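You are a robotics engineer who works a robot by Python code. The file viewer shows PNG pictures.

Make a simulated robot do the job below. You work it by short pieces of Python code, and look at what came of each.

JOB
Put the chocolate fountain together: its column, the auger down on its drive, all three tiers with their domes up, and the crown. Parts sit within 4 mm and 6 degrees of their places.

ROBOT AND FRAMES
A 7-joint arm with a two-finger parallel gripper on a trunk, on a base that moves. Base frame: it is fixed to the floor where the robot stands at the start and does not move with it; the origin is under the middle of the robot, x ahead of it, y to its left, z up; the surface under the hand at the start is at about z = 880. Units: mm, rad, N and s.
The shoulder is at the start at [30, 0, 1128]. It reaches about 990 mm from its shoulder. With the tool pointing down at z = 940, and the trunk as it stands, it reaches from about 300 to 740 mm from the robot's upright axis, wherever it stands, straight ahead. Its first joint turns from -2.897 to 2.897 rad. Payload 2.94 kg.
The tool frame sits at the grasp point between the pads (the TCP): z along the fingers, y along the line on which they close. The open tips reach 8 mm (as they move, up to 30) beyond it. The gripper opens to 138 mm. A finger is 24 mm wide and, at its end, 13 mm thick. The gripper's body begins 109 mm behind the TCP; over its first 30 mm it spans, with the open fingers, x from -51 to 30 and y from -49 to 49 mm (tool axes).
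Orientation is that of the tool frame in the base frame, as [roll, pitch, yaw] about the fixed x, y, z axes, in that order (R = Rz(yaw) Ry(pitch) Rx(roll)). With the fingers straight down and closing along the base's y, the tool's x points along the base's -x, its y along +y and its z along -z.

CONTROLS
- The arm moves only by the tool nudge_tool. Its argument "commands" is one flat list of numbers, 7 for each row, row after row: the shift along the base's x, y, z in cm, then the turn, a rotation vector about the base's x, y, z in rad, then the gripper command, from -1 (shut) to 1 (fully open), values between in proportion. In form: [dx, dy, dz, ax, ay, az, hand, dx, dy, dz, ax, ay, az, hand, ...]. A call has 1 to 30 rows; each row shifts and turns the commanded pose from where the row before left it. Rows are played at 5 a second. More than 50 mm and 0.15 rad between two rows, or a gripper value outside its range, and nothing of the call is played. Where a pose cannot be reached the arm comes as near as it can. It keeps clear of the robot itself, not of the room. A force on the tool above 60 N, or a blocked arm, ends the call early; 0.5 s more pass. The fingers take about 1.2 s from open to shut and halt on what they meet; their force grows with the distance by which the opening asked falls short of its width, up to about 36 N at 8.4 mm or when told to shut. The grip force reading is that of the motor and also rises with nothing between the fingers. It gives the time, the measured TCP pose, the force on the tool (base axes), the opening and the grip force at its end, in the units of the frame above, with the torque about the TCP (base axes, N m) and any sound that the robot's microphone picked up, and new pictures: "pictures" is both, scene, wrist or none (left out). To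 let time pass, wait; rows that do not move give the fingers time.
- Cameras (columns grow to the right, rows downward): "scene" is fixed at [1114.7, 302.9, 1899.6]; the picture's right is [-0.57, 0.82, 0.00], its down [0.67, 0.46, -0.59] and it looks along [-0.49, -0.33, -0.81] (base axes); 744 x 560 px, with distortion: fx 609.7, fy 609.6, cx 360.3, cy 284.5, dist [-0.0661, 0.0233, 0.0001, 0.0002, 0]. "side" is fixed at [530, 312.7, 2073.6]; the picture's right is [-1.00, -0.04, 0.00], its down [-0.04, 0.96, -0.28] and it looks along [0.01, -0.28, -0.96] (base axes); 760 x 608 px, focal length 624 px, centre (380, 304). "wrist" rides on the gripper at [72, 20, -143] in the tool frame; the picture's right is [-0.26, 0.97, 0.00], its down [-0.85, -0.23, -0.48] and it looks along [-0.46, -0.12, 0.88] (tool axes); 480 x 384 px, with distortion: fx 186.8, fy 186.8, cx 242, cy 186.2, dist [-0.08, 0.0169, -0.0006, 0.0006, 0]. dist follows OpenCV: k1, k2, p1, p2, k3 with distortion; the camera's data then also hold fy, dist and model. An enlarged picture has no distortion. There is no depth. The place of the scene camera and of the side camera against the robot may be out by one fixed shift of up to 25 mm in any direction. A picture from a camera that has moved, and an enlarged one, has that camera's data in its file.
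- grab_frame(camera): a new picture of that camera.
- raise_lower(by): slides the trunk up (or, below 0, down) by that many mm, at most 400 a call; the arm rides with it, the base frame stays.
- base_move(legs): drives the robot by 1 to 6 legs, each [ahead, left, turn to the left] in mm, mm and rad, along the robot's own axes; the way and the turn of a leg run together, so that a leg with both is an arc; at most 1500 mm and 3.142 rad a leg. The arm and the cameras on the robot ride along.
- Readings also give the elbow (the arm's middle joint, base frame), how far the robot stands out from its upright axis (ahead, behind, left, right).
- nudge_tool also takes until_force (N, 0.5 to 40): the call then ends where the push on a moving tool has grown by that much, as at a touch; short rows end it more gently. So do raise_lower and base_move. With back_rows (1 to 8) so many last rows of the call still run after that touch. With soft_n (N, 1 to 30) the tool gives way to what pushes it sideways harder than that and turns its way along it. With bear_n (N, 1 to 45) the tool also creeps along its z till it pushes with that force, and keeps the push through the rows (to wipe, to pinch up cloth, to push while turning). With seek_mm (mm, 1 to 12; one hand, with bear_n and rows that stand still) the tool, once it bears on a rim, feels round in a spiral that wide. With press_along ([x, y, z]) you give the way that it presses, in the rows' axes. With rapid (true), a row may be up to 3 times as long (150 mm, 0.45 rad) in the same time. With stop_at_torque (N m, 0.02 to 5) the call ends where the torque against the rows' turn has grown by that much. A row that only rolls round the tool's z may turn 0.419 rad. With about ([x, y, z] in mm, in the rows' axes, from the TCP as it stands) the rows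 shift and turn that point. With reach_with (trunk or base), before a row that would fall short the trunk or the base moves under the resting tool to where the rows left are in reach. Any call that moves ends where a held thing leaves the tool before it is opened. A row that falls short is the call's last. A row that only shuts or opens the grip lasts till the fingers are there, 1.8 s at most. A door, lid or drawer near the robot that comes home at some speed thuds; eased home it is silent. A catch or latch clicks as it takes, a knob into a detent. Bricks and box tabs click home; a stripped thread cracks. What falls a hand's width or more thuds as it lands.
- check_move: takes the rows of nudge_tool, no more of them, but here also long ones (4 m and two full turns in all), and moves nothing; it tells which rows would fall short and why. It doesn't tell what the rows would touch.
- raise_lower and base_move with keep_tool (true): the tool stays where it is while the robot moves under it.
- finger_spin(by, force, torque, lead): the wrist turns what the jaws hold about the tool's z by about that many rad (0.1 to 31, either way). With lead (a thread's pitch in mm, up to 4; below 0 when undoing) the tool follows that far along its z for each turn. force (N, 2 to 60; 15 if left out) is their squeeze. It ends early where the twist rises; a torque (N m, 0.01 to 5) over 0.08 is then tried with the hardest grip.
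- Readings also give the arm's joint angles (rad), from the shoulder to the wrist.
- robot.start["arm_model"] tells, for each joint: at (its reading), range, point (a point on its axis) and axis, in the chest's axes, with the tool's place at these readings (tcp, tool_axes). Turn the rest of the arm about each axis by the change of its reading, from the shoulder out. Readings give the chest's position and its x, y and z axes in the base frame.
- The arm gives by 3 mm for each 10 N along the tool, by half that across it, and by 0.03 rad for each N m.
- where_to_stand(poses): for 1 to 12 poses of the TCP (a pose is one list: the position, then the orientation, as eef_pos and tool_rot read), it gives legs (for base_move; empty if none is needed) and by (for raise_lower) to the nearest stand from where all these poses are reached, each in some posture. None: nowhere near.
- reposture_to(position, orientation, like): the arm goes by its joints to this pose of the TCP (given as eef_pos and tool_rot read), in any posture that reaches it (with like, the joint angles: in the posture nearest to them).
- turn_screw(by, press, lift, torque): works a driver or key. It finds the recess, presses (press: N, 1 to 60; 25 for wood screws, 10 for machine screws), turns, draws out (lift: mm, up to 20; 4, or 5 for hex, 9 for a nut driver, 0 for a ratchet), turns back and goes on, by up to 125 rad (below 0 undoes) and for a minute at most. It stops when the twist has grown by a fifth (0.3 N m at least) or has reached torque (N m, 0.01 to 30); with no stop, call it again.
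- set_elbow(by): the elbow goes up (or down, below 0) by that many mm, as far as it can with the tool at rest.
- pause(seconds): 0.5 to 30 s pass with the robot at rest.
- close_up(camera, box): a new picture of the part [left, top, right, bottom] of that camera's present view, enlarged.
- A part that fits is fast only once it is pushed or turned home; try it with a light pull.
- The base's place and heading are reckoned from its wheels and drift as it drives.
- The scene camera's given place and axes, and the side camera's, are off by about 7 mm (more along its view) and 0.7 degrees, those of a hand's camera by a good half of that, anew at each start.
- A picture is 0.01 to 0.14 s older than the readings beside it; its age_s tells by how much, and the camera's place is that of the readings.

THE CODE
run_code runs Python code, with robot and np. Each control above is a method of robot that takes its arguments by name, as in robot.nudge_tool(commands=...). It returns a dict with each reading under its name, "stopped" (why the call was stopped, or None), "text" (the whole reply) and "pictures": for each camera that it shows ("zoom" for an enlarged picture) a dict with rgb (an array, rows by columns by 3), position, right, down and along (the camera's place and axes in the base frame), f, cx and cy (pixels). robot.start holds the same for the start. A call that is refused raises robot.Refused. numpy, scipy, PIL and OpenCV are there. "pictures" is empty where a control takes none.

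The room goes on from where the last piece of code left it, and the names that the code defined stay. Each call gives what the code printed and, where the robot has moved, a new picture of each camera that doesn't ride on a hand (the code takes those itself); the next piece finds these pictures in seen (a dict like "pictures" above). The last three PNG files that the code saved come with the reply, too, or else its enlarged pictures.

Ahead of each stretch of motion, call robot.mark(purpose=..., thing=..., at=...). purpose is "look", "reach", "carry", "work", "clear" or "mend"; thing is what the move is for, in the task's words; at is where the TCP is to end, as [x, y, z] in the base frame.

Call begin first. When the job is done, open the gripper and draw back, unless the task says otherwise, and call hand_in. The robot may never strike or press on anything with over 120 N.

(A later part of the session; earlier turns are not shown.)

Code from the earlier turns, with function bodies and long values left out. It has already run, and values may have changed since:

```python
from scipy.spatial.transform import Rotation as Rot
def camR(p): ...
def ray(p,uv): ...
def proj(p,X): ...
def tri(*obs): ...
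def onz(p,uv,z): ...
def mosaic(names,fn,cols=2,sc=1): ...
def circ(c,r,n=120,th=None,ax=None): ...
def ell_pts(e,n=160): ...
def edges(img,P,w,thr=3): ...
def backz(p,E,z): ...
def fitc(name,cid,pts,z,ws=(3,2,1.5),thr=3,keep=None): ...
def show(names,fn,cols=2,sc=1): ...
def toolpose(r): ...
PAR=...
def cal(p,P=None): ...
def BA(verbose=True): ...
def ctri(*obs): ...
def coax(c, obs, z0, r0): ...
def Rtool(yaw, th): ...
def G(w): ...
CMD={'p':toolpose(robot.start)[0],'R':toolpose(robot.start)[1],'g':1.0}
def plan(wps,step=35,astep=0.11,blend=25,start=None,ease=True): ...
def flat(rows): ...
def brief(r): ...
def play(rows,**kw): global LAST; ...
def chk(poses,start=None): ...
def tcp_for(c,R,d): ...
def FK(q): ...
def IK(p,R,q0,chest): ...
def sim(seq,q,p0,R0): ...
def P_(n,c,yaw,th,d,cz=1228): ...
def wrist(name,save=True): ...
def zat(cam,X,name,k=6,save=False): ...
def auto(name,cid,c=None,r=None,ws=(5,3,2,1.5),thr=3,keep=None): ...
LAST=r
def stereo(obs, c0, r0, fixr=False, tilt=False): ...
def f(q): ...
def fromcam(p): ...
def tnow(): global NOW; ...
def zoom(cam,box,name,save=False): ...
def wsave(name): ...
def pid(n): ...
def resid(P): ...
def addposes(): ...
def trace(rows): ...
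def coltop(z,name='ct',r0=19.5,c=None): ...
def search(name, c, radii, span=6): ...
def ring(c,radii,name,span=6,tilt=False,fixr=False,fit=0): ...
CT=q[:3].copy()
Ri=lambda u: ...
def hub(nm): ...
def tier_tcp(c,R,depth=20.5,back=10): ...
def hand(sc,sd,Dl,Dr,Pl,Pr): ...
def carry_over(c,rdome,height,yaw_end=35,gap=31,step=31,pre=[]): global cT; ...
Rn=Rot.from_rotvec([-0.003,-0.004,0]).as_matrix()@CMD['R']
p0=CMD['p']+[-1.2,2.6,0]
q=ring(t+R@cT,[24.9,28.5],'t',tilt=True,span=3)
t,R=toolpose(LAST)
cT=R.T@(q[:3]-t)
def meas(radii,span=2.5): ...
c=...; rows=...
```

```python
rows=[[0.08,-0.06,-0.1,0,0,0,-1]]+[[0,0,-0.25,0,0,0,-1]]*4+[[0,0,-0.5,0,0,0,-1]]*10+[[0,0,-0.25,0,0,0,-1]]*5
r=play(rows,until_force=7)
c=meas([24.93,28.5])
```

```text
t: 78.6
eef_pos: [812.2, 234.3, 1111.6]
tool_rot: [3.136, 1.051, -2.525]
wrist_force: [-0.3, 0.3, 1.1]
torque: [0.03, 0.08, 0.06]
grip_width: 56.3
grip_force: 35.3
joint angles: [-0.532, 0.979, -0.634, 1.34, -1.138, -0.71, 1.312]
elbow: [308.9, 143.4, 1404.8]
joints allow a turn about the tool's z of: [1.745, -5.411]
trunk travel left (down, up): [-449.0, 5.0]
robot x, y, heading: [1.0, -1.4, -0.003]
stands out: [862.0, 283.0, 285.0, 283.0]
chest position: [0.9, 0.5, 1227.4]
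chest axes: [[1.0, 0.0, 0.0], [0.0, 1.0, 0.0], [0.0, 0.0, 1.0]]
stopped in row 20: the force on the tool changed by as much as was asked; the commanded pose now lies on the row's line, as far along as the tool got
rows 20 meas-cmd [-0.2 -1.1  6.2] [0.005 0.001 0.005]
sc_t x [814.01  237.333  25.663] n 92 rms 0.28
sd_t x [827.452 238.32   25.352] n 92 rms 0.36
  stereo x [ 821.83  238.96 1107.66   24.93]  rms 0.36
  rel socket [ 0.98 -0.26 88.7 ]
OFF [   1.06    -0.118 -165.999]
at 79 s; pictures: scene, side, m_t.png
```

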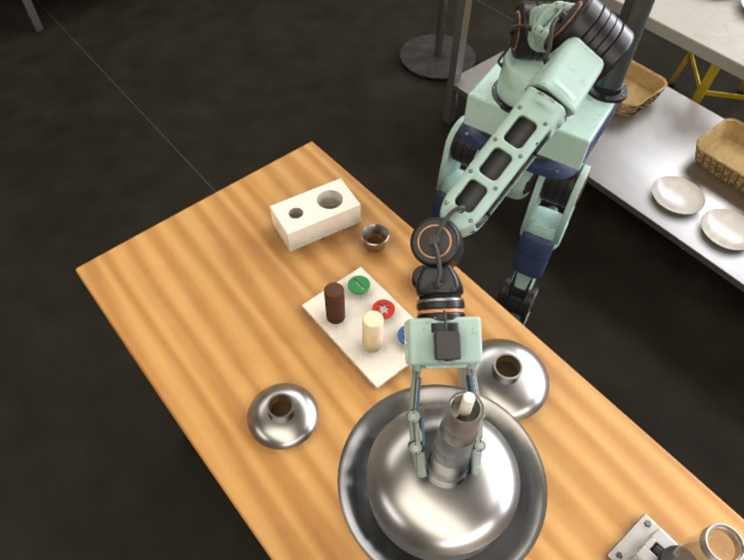

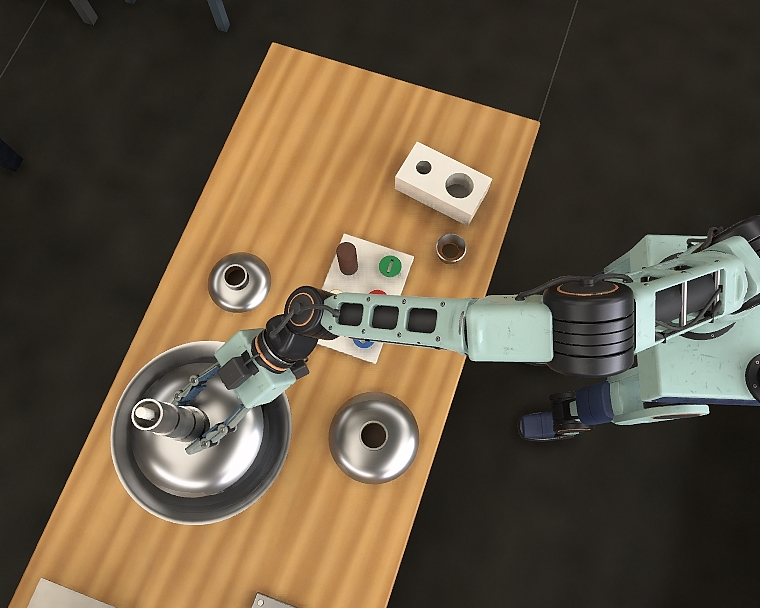

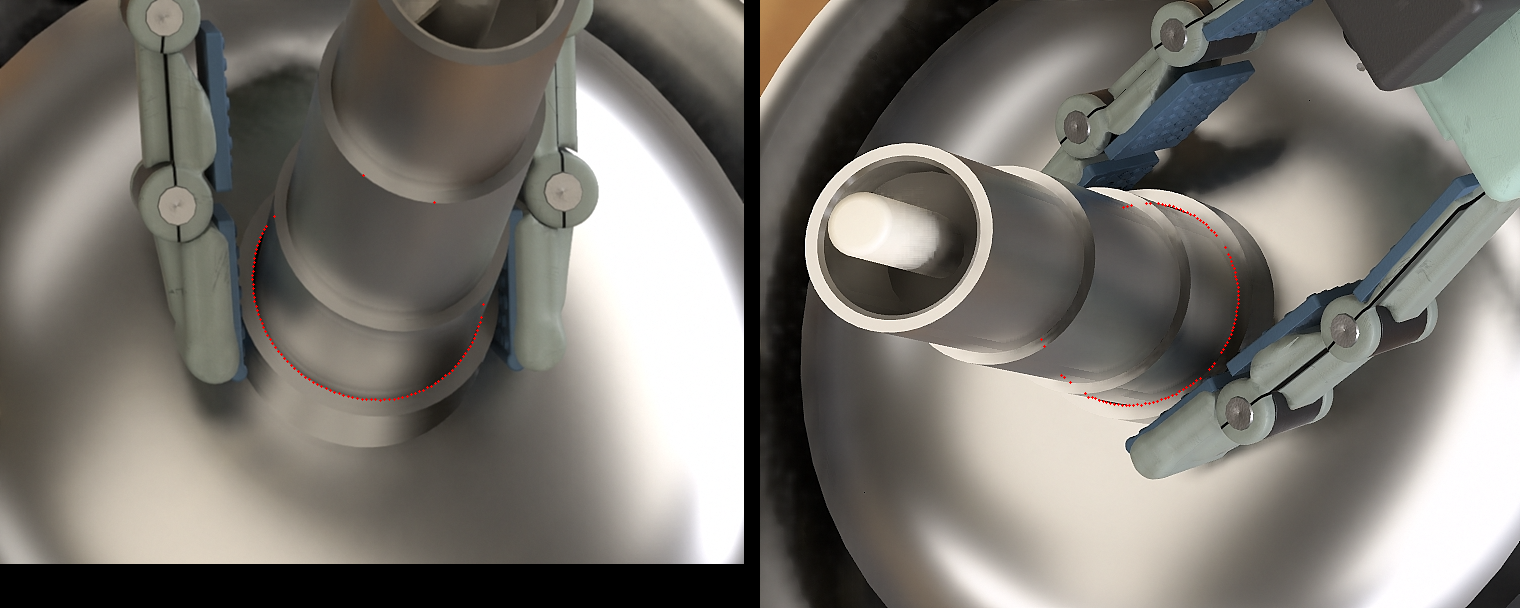

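```python
c2=ring(PAR['c_t2'],[22.4,26.0],'t',span=3)[:3]
R2=Rtool(35,30); p2=tier_tcp(c2,R2,depth=21.5)
pb=CMD['p']-CMD['R'][:,2]*62
robot.mark(purpose='clear',thing='large tier',at=[float(x) for x in pb])
r=play([[0,0,0.05,0,0,0,G(68)],[0,0,0.1,0,0,0,G(80)],[0,0,0,0,0,0,G(80)]])
rows=plan([(pb,None,None),(np.array([585,205,1110.]),R2,None),(p2+[-14,-10,55],R2,G(78)),(p2+[0,0,1],R2,None)],step=38,blend=35)
ck=robot.check_move(commands=flat(rows))['text']; print(len(rows),ck); assert ck.startswith('every')
robot.mark(purpose='reach',thing='middle tier',at=[float(x) for x in p2])
r=play(rows)
t,R=toolpose(LAST); t_,_=tnow(); print('to go',p2-t,p2-t_)
q1=ring([*CT[:2],1107.6],[24.93,28.5],'t',span=2.5,fixr=True); qc=ring(CT,[19.5,17.0],'ct')
zat('scene',c2+[-15,-10,10],'sc_g13'); zat('side',c2+[-15,-10,10],'sd_g13'); mosaic(['sc_g13','sd_g13'],'m1.png'); zoom('wrist',[160,110,330,230],'w13'); mosaic(['w13'],'m2.png',1,2)
```

```text
sc_t x [530.501 224.774  22.986] n 160 rms 0.10
sd_t x [545.054 229.373  22.756] n 160 rms 0.13
  stereo x [545.06 231.6  928.83  22.39]  rms 0.19
  rel socket [-275.79   -7.63  -90.13]
t: 79.7
eef_pos: [812.1, 233.5, 1111.1]
tool_rot: [3.134, 1.049, -2.527]
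wrist_force: [-0.4, 0.6, 0.5]
torque: [-0.02, 0.03, -0.02]
grip_width: 79.6
grip_force: 0.0
joint angles: [-0.532, 0.977, -0.634, 1.339, -1.141, -0.71, 1.316]
elbow: [308.9, 143.4, 1404.8]
joints allow a turn about the tool's z of: [1.745, -5.411]
trunk travel left (down, up): [-449.0, 5.0]
robot x, y, heading: [1.0, -1.4, -0.003]
stands out: [867.0, 283.0, 293.0, 283.0]
chest position: [-0.3, 0.4, 1228.0]
chest axes: [[1.0, 0.0, 0.0], [0.0, 1.0, 0.0], [0.0, 0.0, 1.0]]
rows 3 meas-cmd [-0.1 -0.8 -2. ] [-0.     0.002 -0.   ]
14 every row is in reach
t: 83.0
eef_pos: [538.9, 226.6, 930.3]
tool_rot: [-3.14, 1.042, -2.529]
wrist_force: [-0.4, 0.0, 0.1]
torque: [0.0, 0.01, -0.01]
grip_width: 79.6
grip_force: 0.1
joint angles: [-0.826, 1.051, -0.546, 2.253, -0.311, -1.225, 0.485]
elbow: [267.1, 227.4, 1380.7]
joints allow a turn about the tool's z of: [5.061, -2.967]
trunk travel left (down, up): [-449.0, 5.0]
robot x, y, heading: [1.0, -1.4, -0.003]
stands out: [593.0, 283.0, 302.0, 283.0]
chest position: [-0.3, 0.3, 1228.0]
chest axes: [[1.0, 0.0, 0.0], [0.0, 1.0, 0.0001], [0.0, -0.0001, 1.0]]
rows 14 meas-cmd [ 1.3  0.2 -2.9] [-0.004  0.004  0.   ]
to go [-1.307 -0.233  1.926] [-1.781 -0.783  0.067]
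sc_t x [814.003 237.291  25.664] n 91 rms 0.29
sd_t x [827.453 238.316  25.345] n 101 rms 0.44
  stereo x [ 821.83  238.94 1107.63   24.93]  rms 0.43
  rel socket [ 0.98 -0.29 88.67]
sc_ct x [812.024 237.063  20.212] n 136 rms 0.26
sd_ct x [828.932 239.212  19.864] n 160 rms 0.19
  stereo x [ 821.34  239.12 1273.74   19.48]  rms 0.32
  rel socket [  0.48  -0.1  254.78]
at 83 s; pictures: scene, side, m_ct.png, m1.png, m2.png
```

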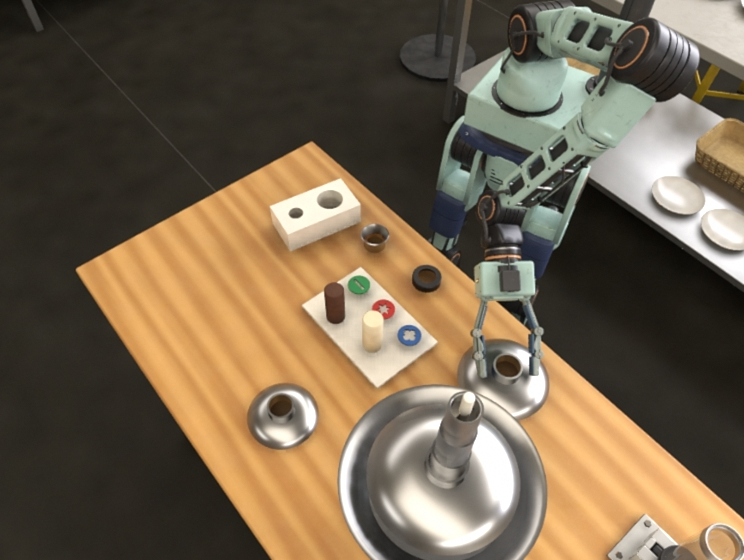

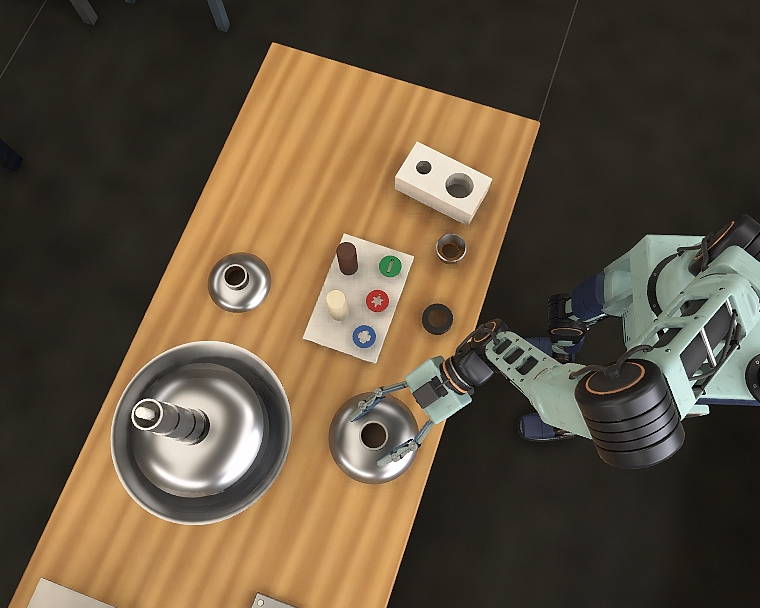

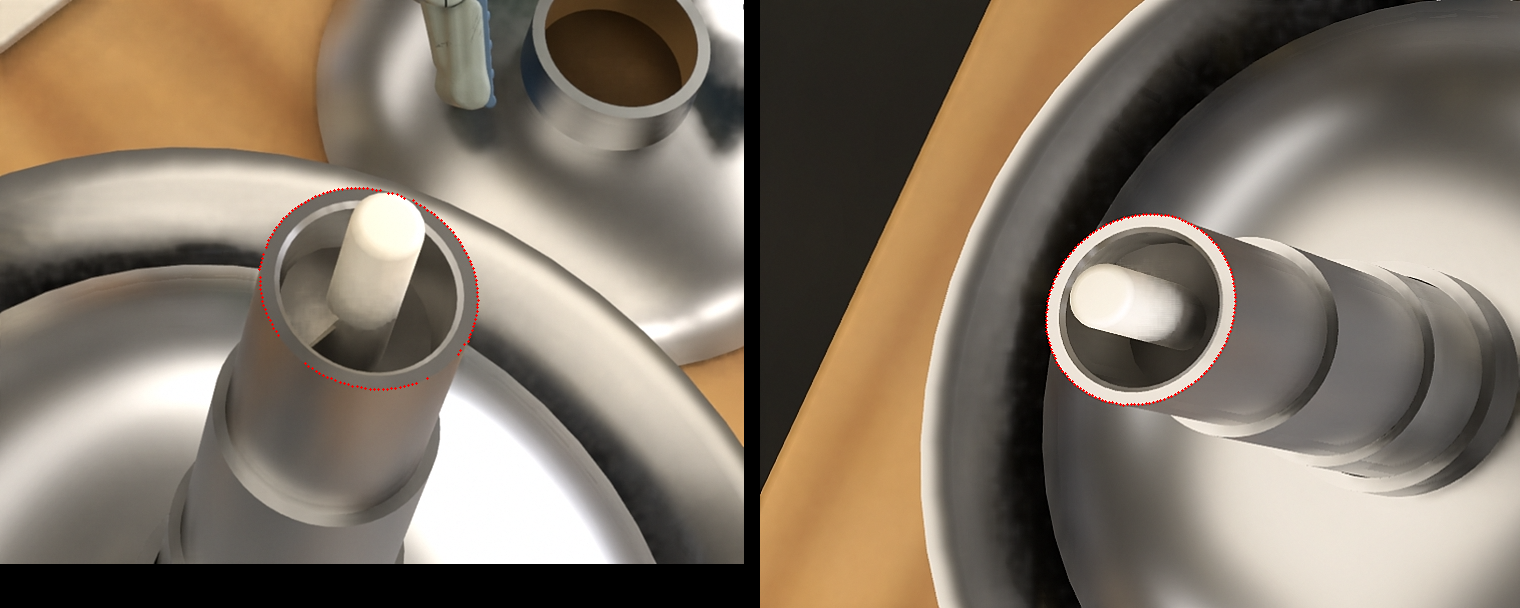

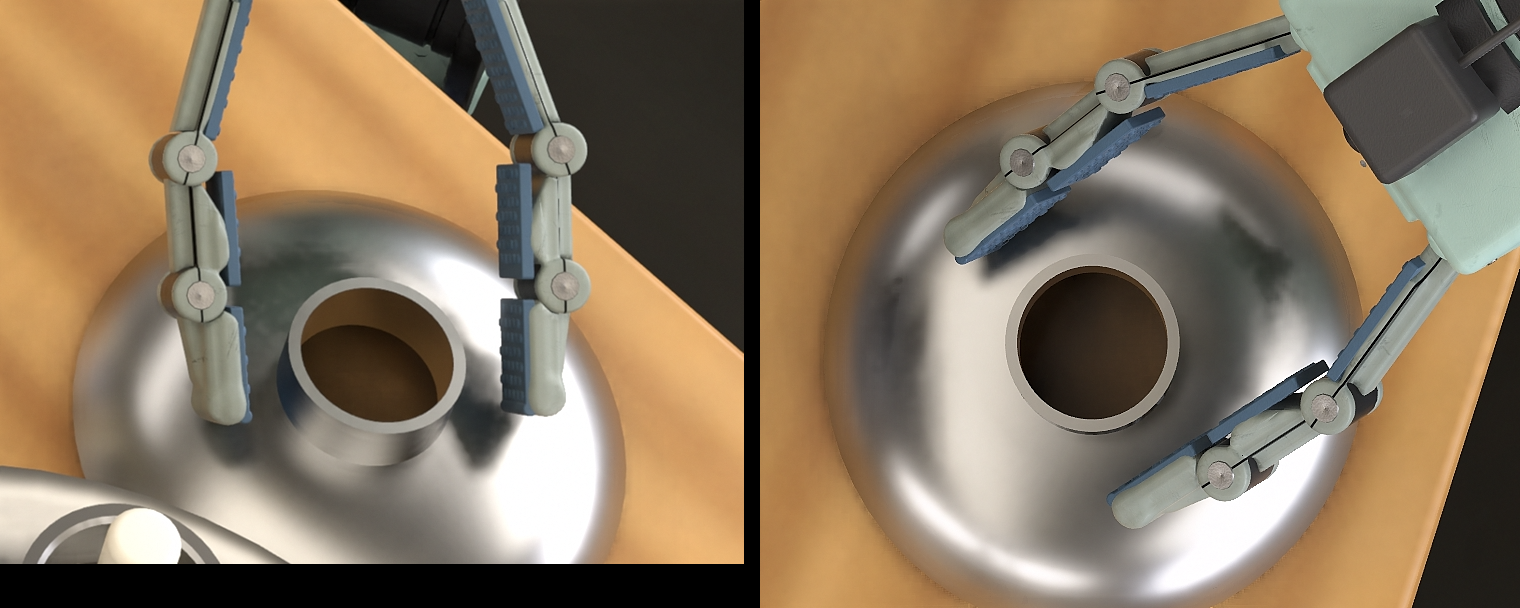

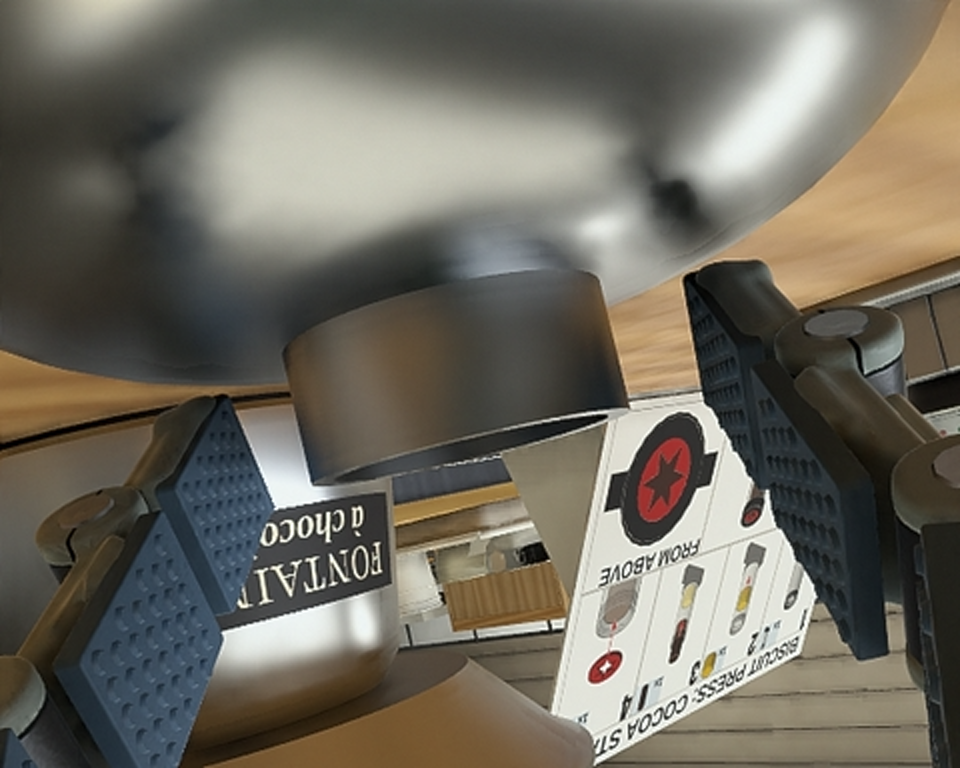

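```python
CT=qc[:3].copy()
mD=hand('sc_g13','sd_g13',((200,294),(262,162)),((563,286),(460,475)),((190,159),(357,87)),((561,148),(564,408)))
t,R=toolpose(LAST); corner=mD+R@[13.3+12,0,36.9+4.5]; h=R[:,2]*[1,1,0]; h/=np.linalg.norm(h)
dz=(c2[2]-21.5)-corner[2]; dh=10-(corner-c2)@h; dl=(c2-mD)@R[:,1]; print(dz,dh,dl)
d=(h*dh*0.5+R[:,1]*dl+[0,0,dz])/10; assert np.linalg.norm(d)<0.4
r=play([[*d,0,0,0,G(68)],[0,0,0,0,0,0,-1]])
tnow(); zoom('wrist',[160,110,330,230],'wa')
if 49<r['grip_width']<54:
    robot.mark(purpose='carry',thing='middle tier',at=[float(x) for x in tier_tcp([*CT[:2],1172.7],R2)])
    r=play(plan([(CMD['p']+[0,0,55],None,None)],step=16))
    t,R=tnow(); zoom('wrist',[160,110,330,230],'wb'); mosaic(['wa','wb'],'m2.png',2,1.5)
    q=ring(c2+[0,0,55],[22.4,26.0],'t',tilt=True)
```

```text
[[0.1, 0.1], [0.2, 0.2], [0.1, 0.1], [0.1, 0.1]]
D mid in tool [-14.435   0.114 -11.371] P mid [-14.657   0.077 -51.328]
1.5637817827970366 -2.5354771483423537 0.44376884699142555
t: 84.8
eef_pos: [537.0, 225.9, 932.7]
tool_rot: [-3.14, 1.044, -2.525]
wrist_force: [-0.1, 0.1, 1.5]
torque: [-0.1, 0.14, 0.01]
grip_width: 51.2
grip_force: 35.1
joint angles: [-0.824, 1.045, -0.546, 2.262, -0.314, -1.232, 0.482]
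elbow: [263.3, 227.9, 1383.3]
joints allow a turn about the tool's z of: [5.061, -2.967]
trunk travel left (down, up): [-449.0, 5.0]
robot x, y, heading: [1.0, -1.4, -0.003]
stands out: [585.0, 283.0, 301.0, 283.0]
chest position: [-0.5, 0.3, 1228.0]
chest axes: [[1.0, 0.0, 0.0002], [0.0, 1.0, 0.0001], [-0.0002, -0.0001, 1.0]]
rows 2 meas-cmd [ 0.7 -0.1 -2.1] [-0.003  0.002  0.004]
t: 86.3
eef_pos: [536.3, 226.2, 986.7]
tool_rot: [-3.14, 1.039, -2.527]
wrist_force: [-0.6, -0.3, -2.2]
torque: [-0.01, 0.02, -0.05]
grip_width: 51.2
grip_force: 35.3
joint angles: [-0.862, 0.878, -0.613, 2.33, -0.403, -1.141, 0.504]
elbow: [238.4, 209.8, 1438.1]
joints allow a turn about the tool's z of: [5.236, -4.712]
trunk travel left (down, up): [-449.0, 5.0]
robot x, y, heading: [1.0, -1.4, -0.003]
stands out: [584.0, 283.0, 283.0, 283.0]
chest position: [-0.2, 0.4, 1228.2]
chest axes: [[1.0, 0.0, -0.0001], [0.0, 1.0, 0.0], [0.0001, 0.0, 1.0]]
rows 6 meas-cmd [ 0.   0.2 -3.1] [-0.005  0.006  0.002]
sc_t x [530.092 224.498  23.074] n 160 rms 0.21
sd_t x [544.989 229.539  22.771] n 160 rms 0.14
  stereo x [544.68 231.39 982.96  22.43] [ 0.003 -0.004] rms 0.15
  rel socket [-276.17   -7.84  -36.  ]
at 86 s; pictures: scene, side, m2.png, m_t.png
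```

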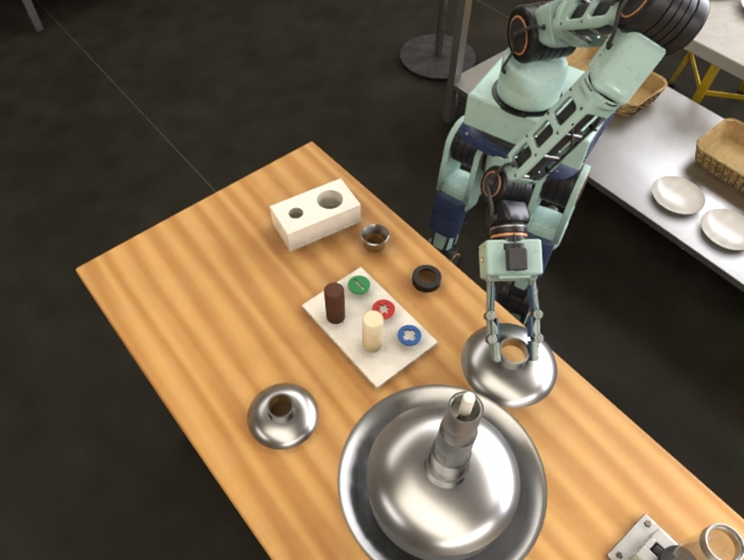

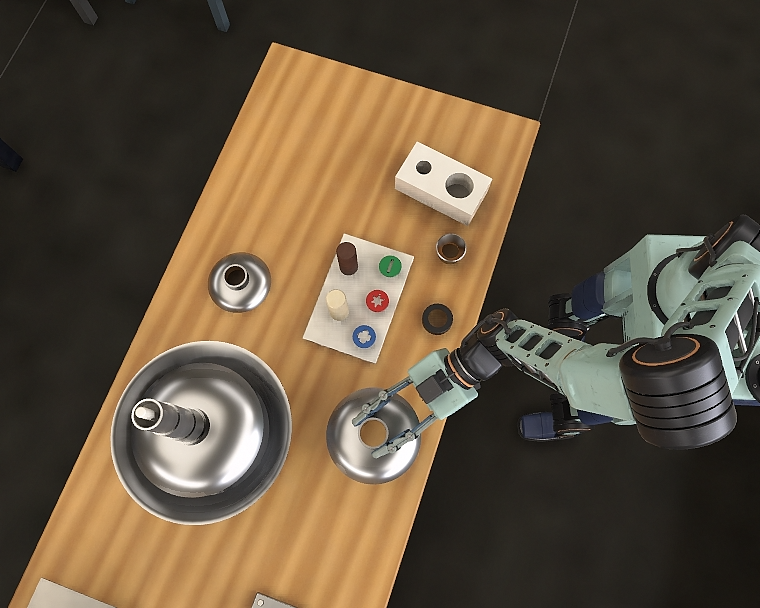

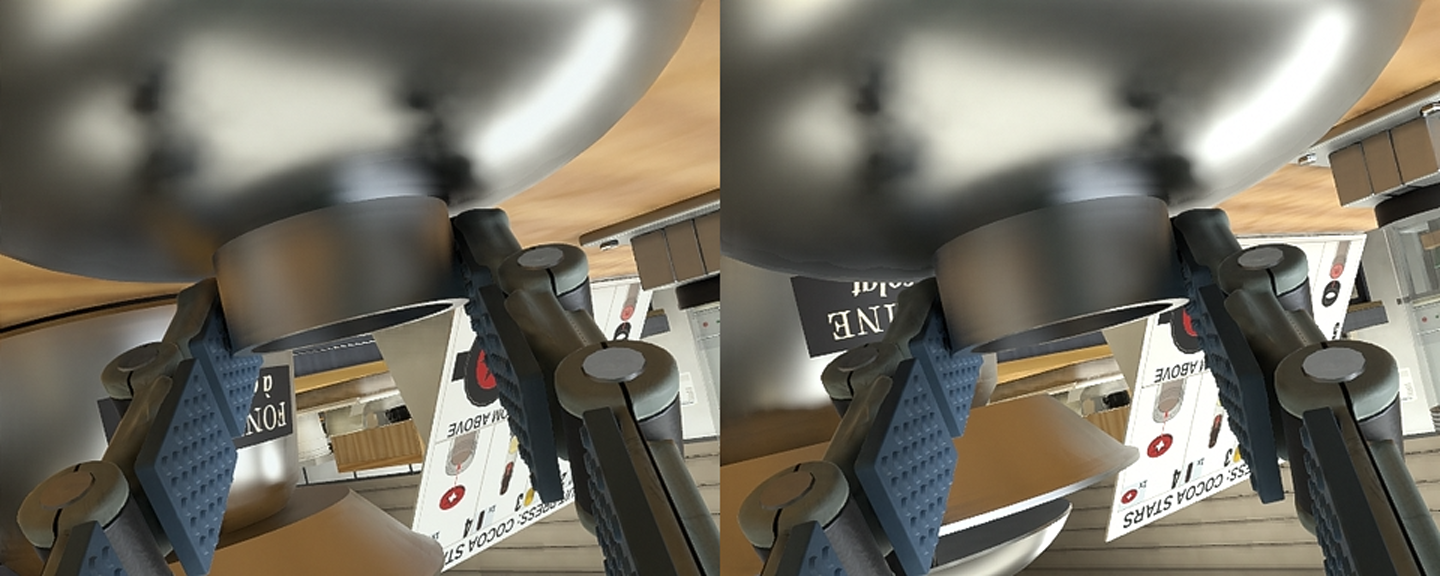

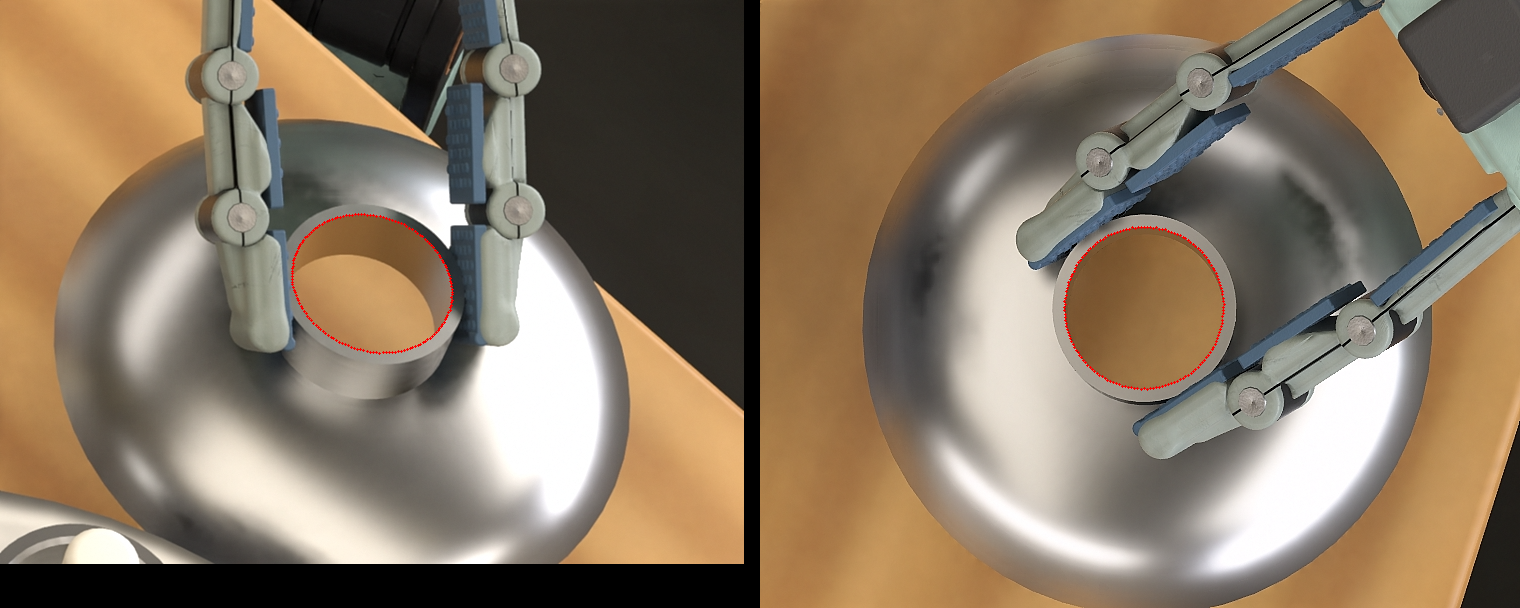

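```python
rows=carry_over(q[:3],84,48,yaw_end=37,step=27,pre=[(np.array([553,231,1110.]),0.4)])
r=play(rows)
t,R=toolpose(LAST); tnow(); zoom('wrist',[160,110,330,230],'wc'); mosaic(['wb','wc'],'m2.png',2,1.5)
q=ring(t+R@cT,[22.43,26.0],'t',tilt=True); print(q[:3]-CT)
```

```text
(174 -74) (161 -51) (148 -29) (135 -7) (119 12) (98 19) (72 19) (46 18) (21 17) (4 7) (0 -15) (0 -32) (0 -41) 25 every row is in reach
t: 91.8
eef_pos: [812.7, 231.6, 1305.5]
tool_rot: [-3.141, 1.033, -2.492]
wrist_force: [-0.6, 1.0, -1.3]
torque: [-0.05, 0.08, 0.0]
grip_width: 51.2
grip_force: 35.6
joint angles: [-0.508, 0.768, -0.689, 1.105, -1.714, -0.796, 1.906]
elbow: [273.2, 113.8, 1471.8]
joints allow a turn about the tool's z of: [1.047, -4.887]
trunk travel left (down, up): [-449.0, 5.0]
robot x, y, heading: [1.0, -1.4, -0.003]
stands out: [861.0, 283.0, 283.0, 283.0]
chest position: [-0.0, 0.3, 1228.3]
chest axes: [[1.0, 0.0, -0.0003], [0.0, 1.0, 0.0], [0.0003, 0.0, 1.0]]
rows 25 meas-cmd [-0.4 -2.  -3. ] [-0.003  0.005  0.001]
sc_t x [811.14  234.172  23.376] n 136 rms 0.30
sd_t x [828.362 236.603  22.814] n 154 rms 0.34
  stereo x [ 820.57  236.4  1301.33   22.43] [ 0.008 -0.001] rms 0.35
  rel socket [ -0.28  -2.82 282.37]
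[-0.764 -2.719 27.591]
at 92 s; pictures: scene, side, m2.png, m_t.png
```

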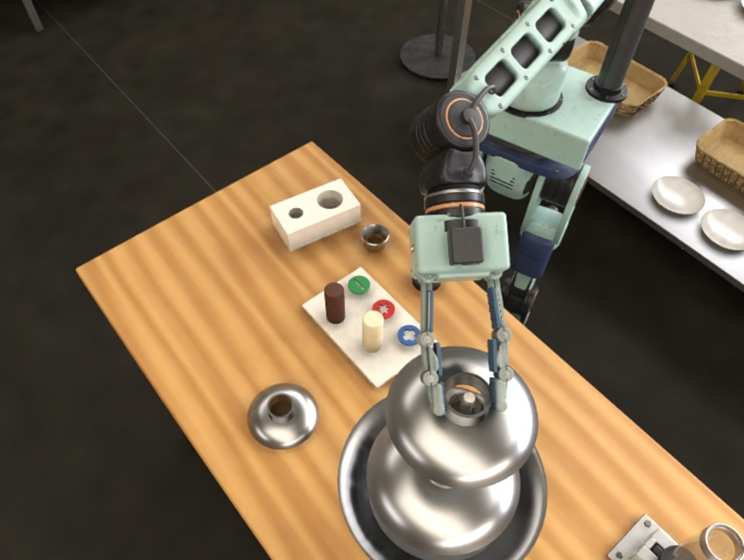

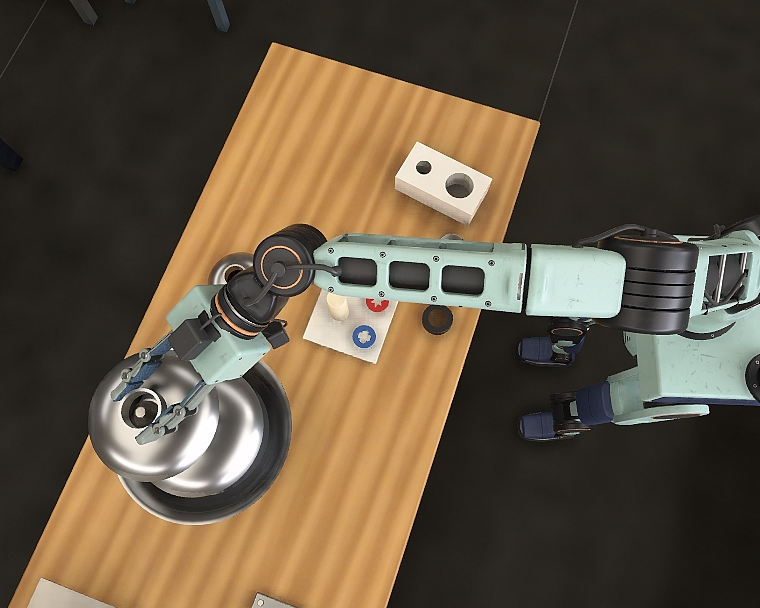

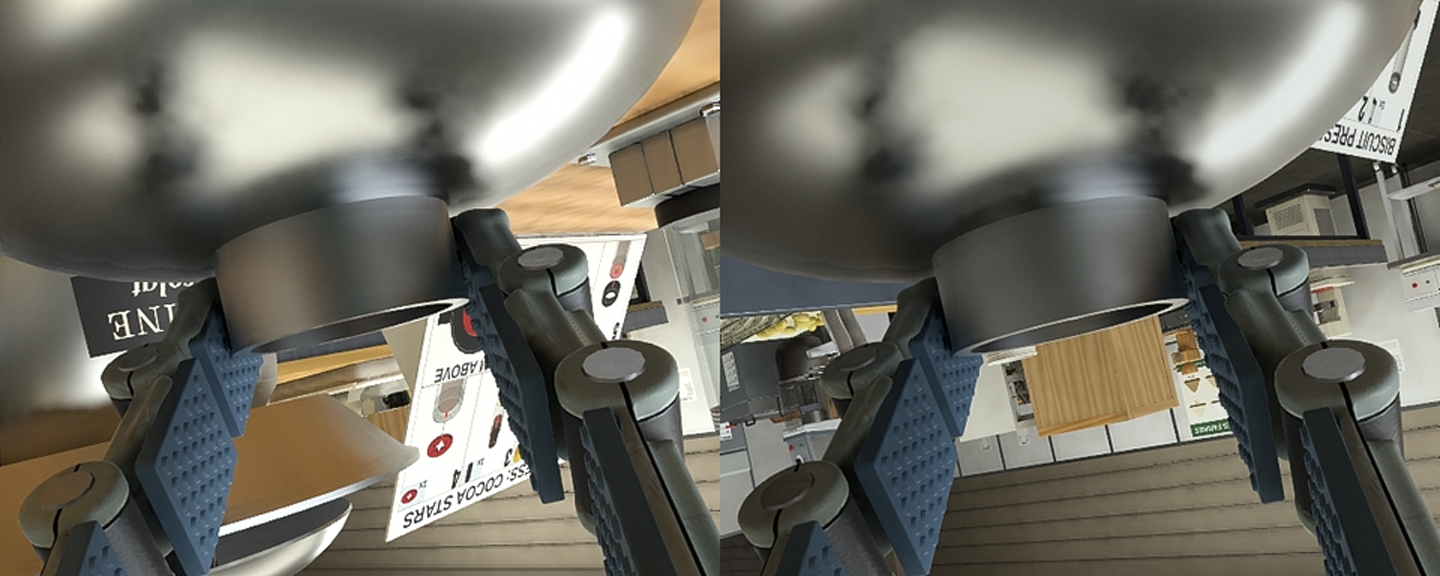

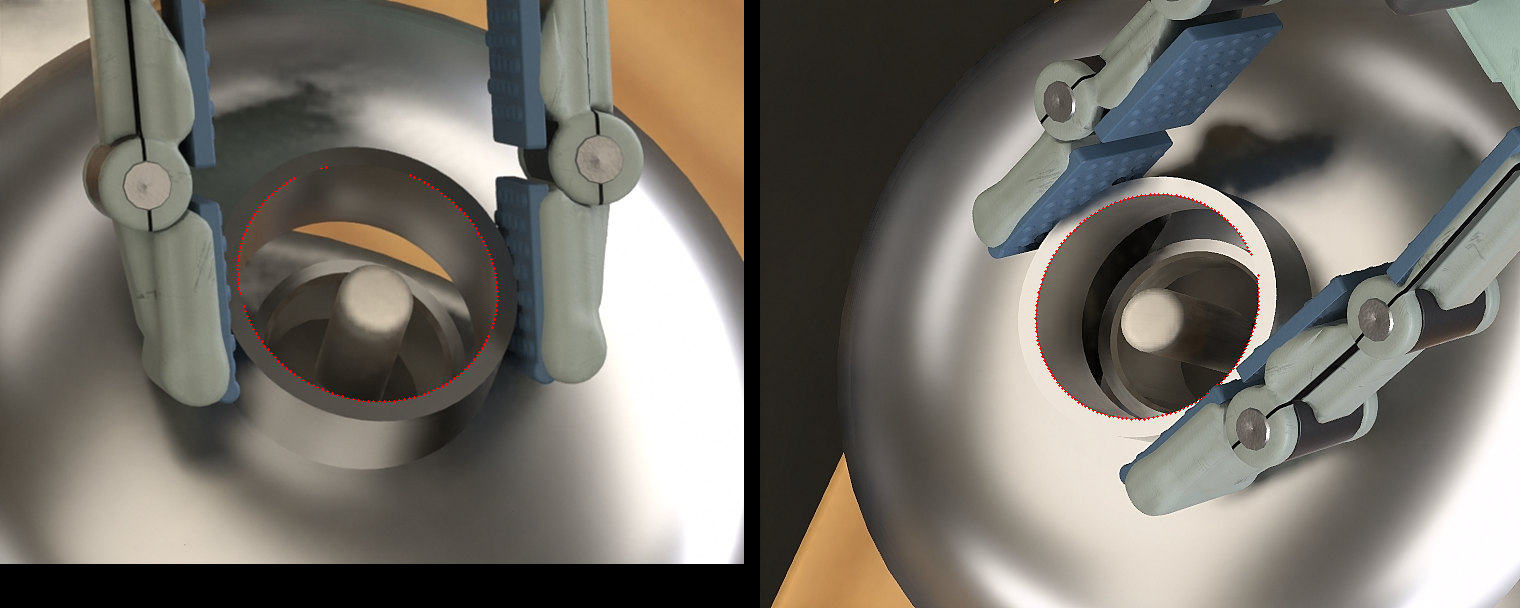

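```python
t,R=toolpose(LAST); cT=R.T@(q[:3]-t)
rows=[[0.08,0.32,-0.1,0.001,-0.006,0,-1]]+[[0,0,dz,0,0,0,-1] for dz in(-0.3,-0.7,-1.1,-1.2,-1.1,-0.9,-0.45)]
r=play(rows)
c=meas([22.43,26.0])
if np.hypot(*(c-CT)[:2])<2.5:
    d=(CT-c)[:2]/10*0.9; tot=c[2]-1172.7+4
    rows=[[d[0],d[1],-0.1,0,0,0,-1]]+[[0,0,-0.25,0,0,0,-1]]*4+[[0,0,-(tot-23.5)/100,0,0,0,-1]]*10+[[0,0,-0.25,0,0,0,-1]]*5
    r=play(rows,until_force=7)
    c=meas([22.43,26.0])
```

```text
t: 94.0
eef_pos: [813.1, 236.7, 1246.2]
tool_rot: [-3.121, 1.042, -2.477]
wrist_force: [-1.0, 0.6, -2.0]
torque: [0.0, 0.03, -0.04]
grip_width: 51.2
grip_force: 35.1
joint angles: [-0.503, 0.798, -0.616, 1.211, -1.583, -0.71, 1.707]
elbow: [281.3, 116.4, 1461.4]
joints allow a turn about the tool's z of: [1.222, -4.712]
trunk travel left (down, up): [-449.0, 5.0]
robot x, y, heading: [1.0, -1.4, -0.003]
stands out: [862.0, 283.0, 286.0, 283.0]
chest position: [-0.1, 0.5, 1228.3]
chest axes: [[1.0, 0.0, -0.0002], [0.0, 1.0, -0.0001], [0.0002, 0.0001, 1.0]]
rows 8 meas-cmd [-0.8 -0.1 -3.8] [-0.007 -0.002 -0.001]
sc_t x [812.872 239.926  23.255] n 94 rms 0.29
sd_t x [828.831 241.682  22.834] n 109 rms 0.35
  stereo x [ 821.74  241.71 1241.96   22.43]  rms 0.31
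  rel socket [  0.88   2.48 223.  ]
OFF [  0.399   2.584 -31.781]
at 94 s; pictures: scene, side, m_t.png
```

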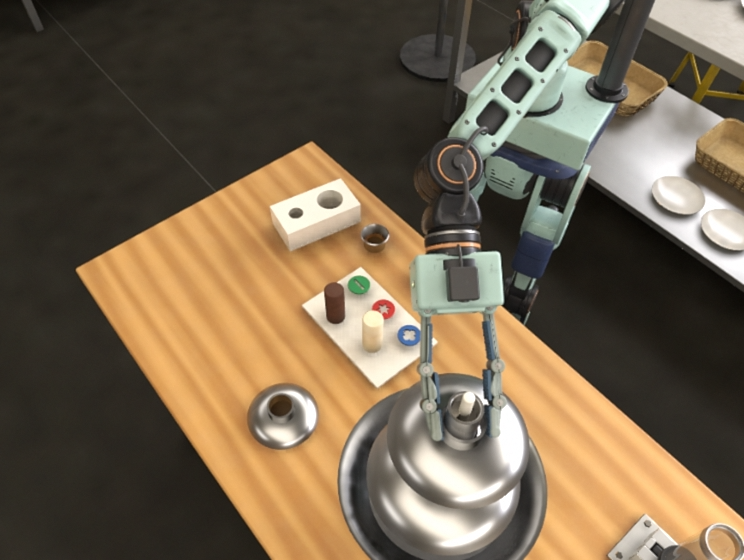

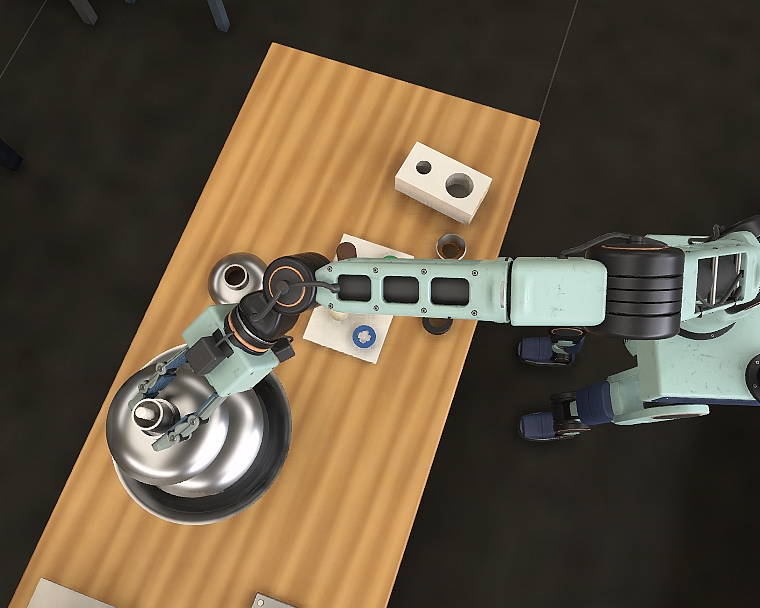

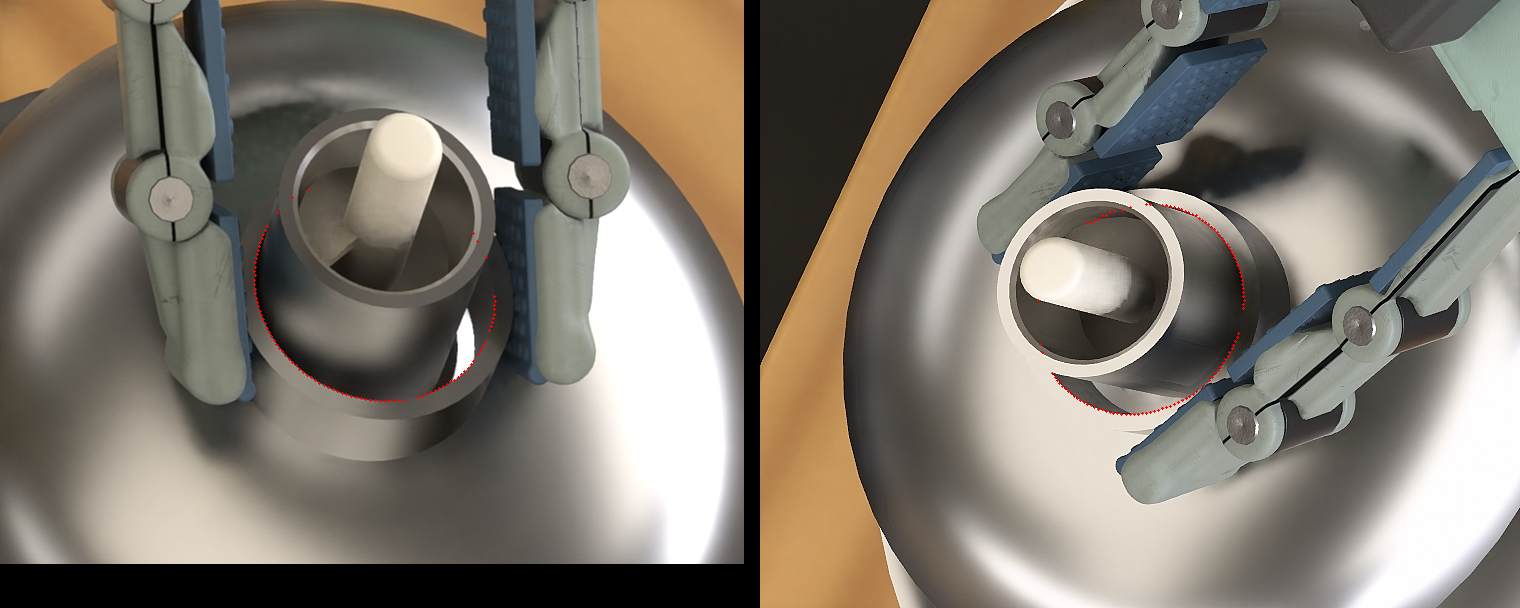

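```python
def seat(c,zs,radii,k=0.9):
    d=(CT-c)[:2]/10*k; tot=c[2]-zs+4
    rows=[[d[0],d[1],-0.1,0,0,0,-1]]+[[0,0,-0.25,0,0,0,-1]]*4+[[0,0,-(tot-23.5)/100,0,0,0,-1]]*10+[[0,0,-0.25,0,0,0,-1]]*5
    play(rows,until_force=7); return meas(radii)
r=play([[-0.04,-0.24,-0.15,0.003,0,0,-1]])
c=meas([22.43,26.0])
if np.hypot(*(c-CT)[:2])<1.6: c=seat(c,1172.7,[22.43,26.0])
```

```text
t: 94.6
eef_pos: [815.2, 233.5, 1245.0]
tool_rot: [-3.139, 1.04, -2.492]
wrist_force: [0.4, -0.6, -2.4]
torque: [-0.04, 0.02, 0.0]
grip_width: 51.2
grip_force: 35.0
joint angles: [-0.494, 0.803, -0.614, 1.206, -1.581, -0.721, 1.709]
elbow: [282.9, 114.8, 1457.7]
joints allow a turn about the tool's z of: [1.222, -4.712]
trunk travel left (down, up): [-449.0, 5.0]
robot x, y, heading: [1.0, -1.4, -0.003]
stands out: [863.0, 283.0, 283.0, 283.0]
chest position: [0.1, 0.3, 1228.3]
chest axes: [[1.0, 0.0, -0.0005], [0.0, 1.0, 0.0001], [0.0005, -0.0001, 1.0]]
rows 1 meas-cmd [ 1.7 -0.9 -3.5] [-0.004  0.005 -0.001]
sc_t x [814.161 237.13   23.192] n 110 rms 0.28
sd_t x [829.668 238.977  22.826] n 101 rms 0.28
  stereo x [ 822.7   238.97 1240.35   22.43]  rms 0.34
  rel socket [  1.85  -0.26 221.39]
OFF [  1.365  -0.151 -33.389]
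t: 98.8
eef_pos: [812.6, 233.4, 1176.4]
tool_rot: [-3.138, 1.045, -2.491]
wrist_force: [2.1, 1.2, 0.1]
torque: [0.0, -0.08, 0.01]
grip_width: 51.2
grip_force: 35.2
joint angles: [-0.48, 0.862, -0.564, 1.293, -1.389, -0.682, 1.477]
elbow: [294.6, 120.6, 1439.6]
joints allow a turn about the tool's z of: [1.571, -5.411]
trunk travel left (down, up): [-449.0, 5.0]
robot x, y, heading: [1.0, -1.4, -0.003]
stands out: [861.0, 283.0, 283.0, 283.0]
chest position: [-0.2, 0.5, 1227.9]
chest axes: [[1.0, 0.0, -0.0001], [0.0, 1.0, -0.0001], [0.0001, 0.0001, 1.0]]
rows 20 meas-cmd [ 0.3 -1.2 -0.4] [-0.001  0.001 -0.001]
sc_t x [812.339 237.123  23.179] n 77 rms 0.28
sd_t x [827.259 238.58   22.842] n 101 rms 0.38
  stereo x [ 820.79  238.95 1172.74   22.43]  rms 0.37
  rel socket [ -0.06  -0.28 153.78]
OFF [  -0.542   -0.176 -101.006]
at 99 s; pictures: scene, side, m_t.png
```

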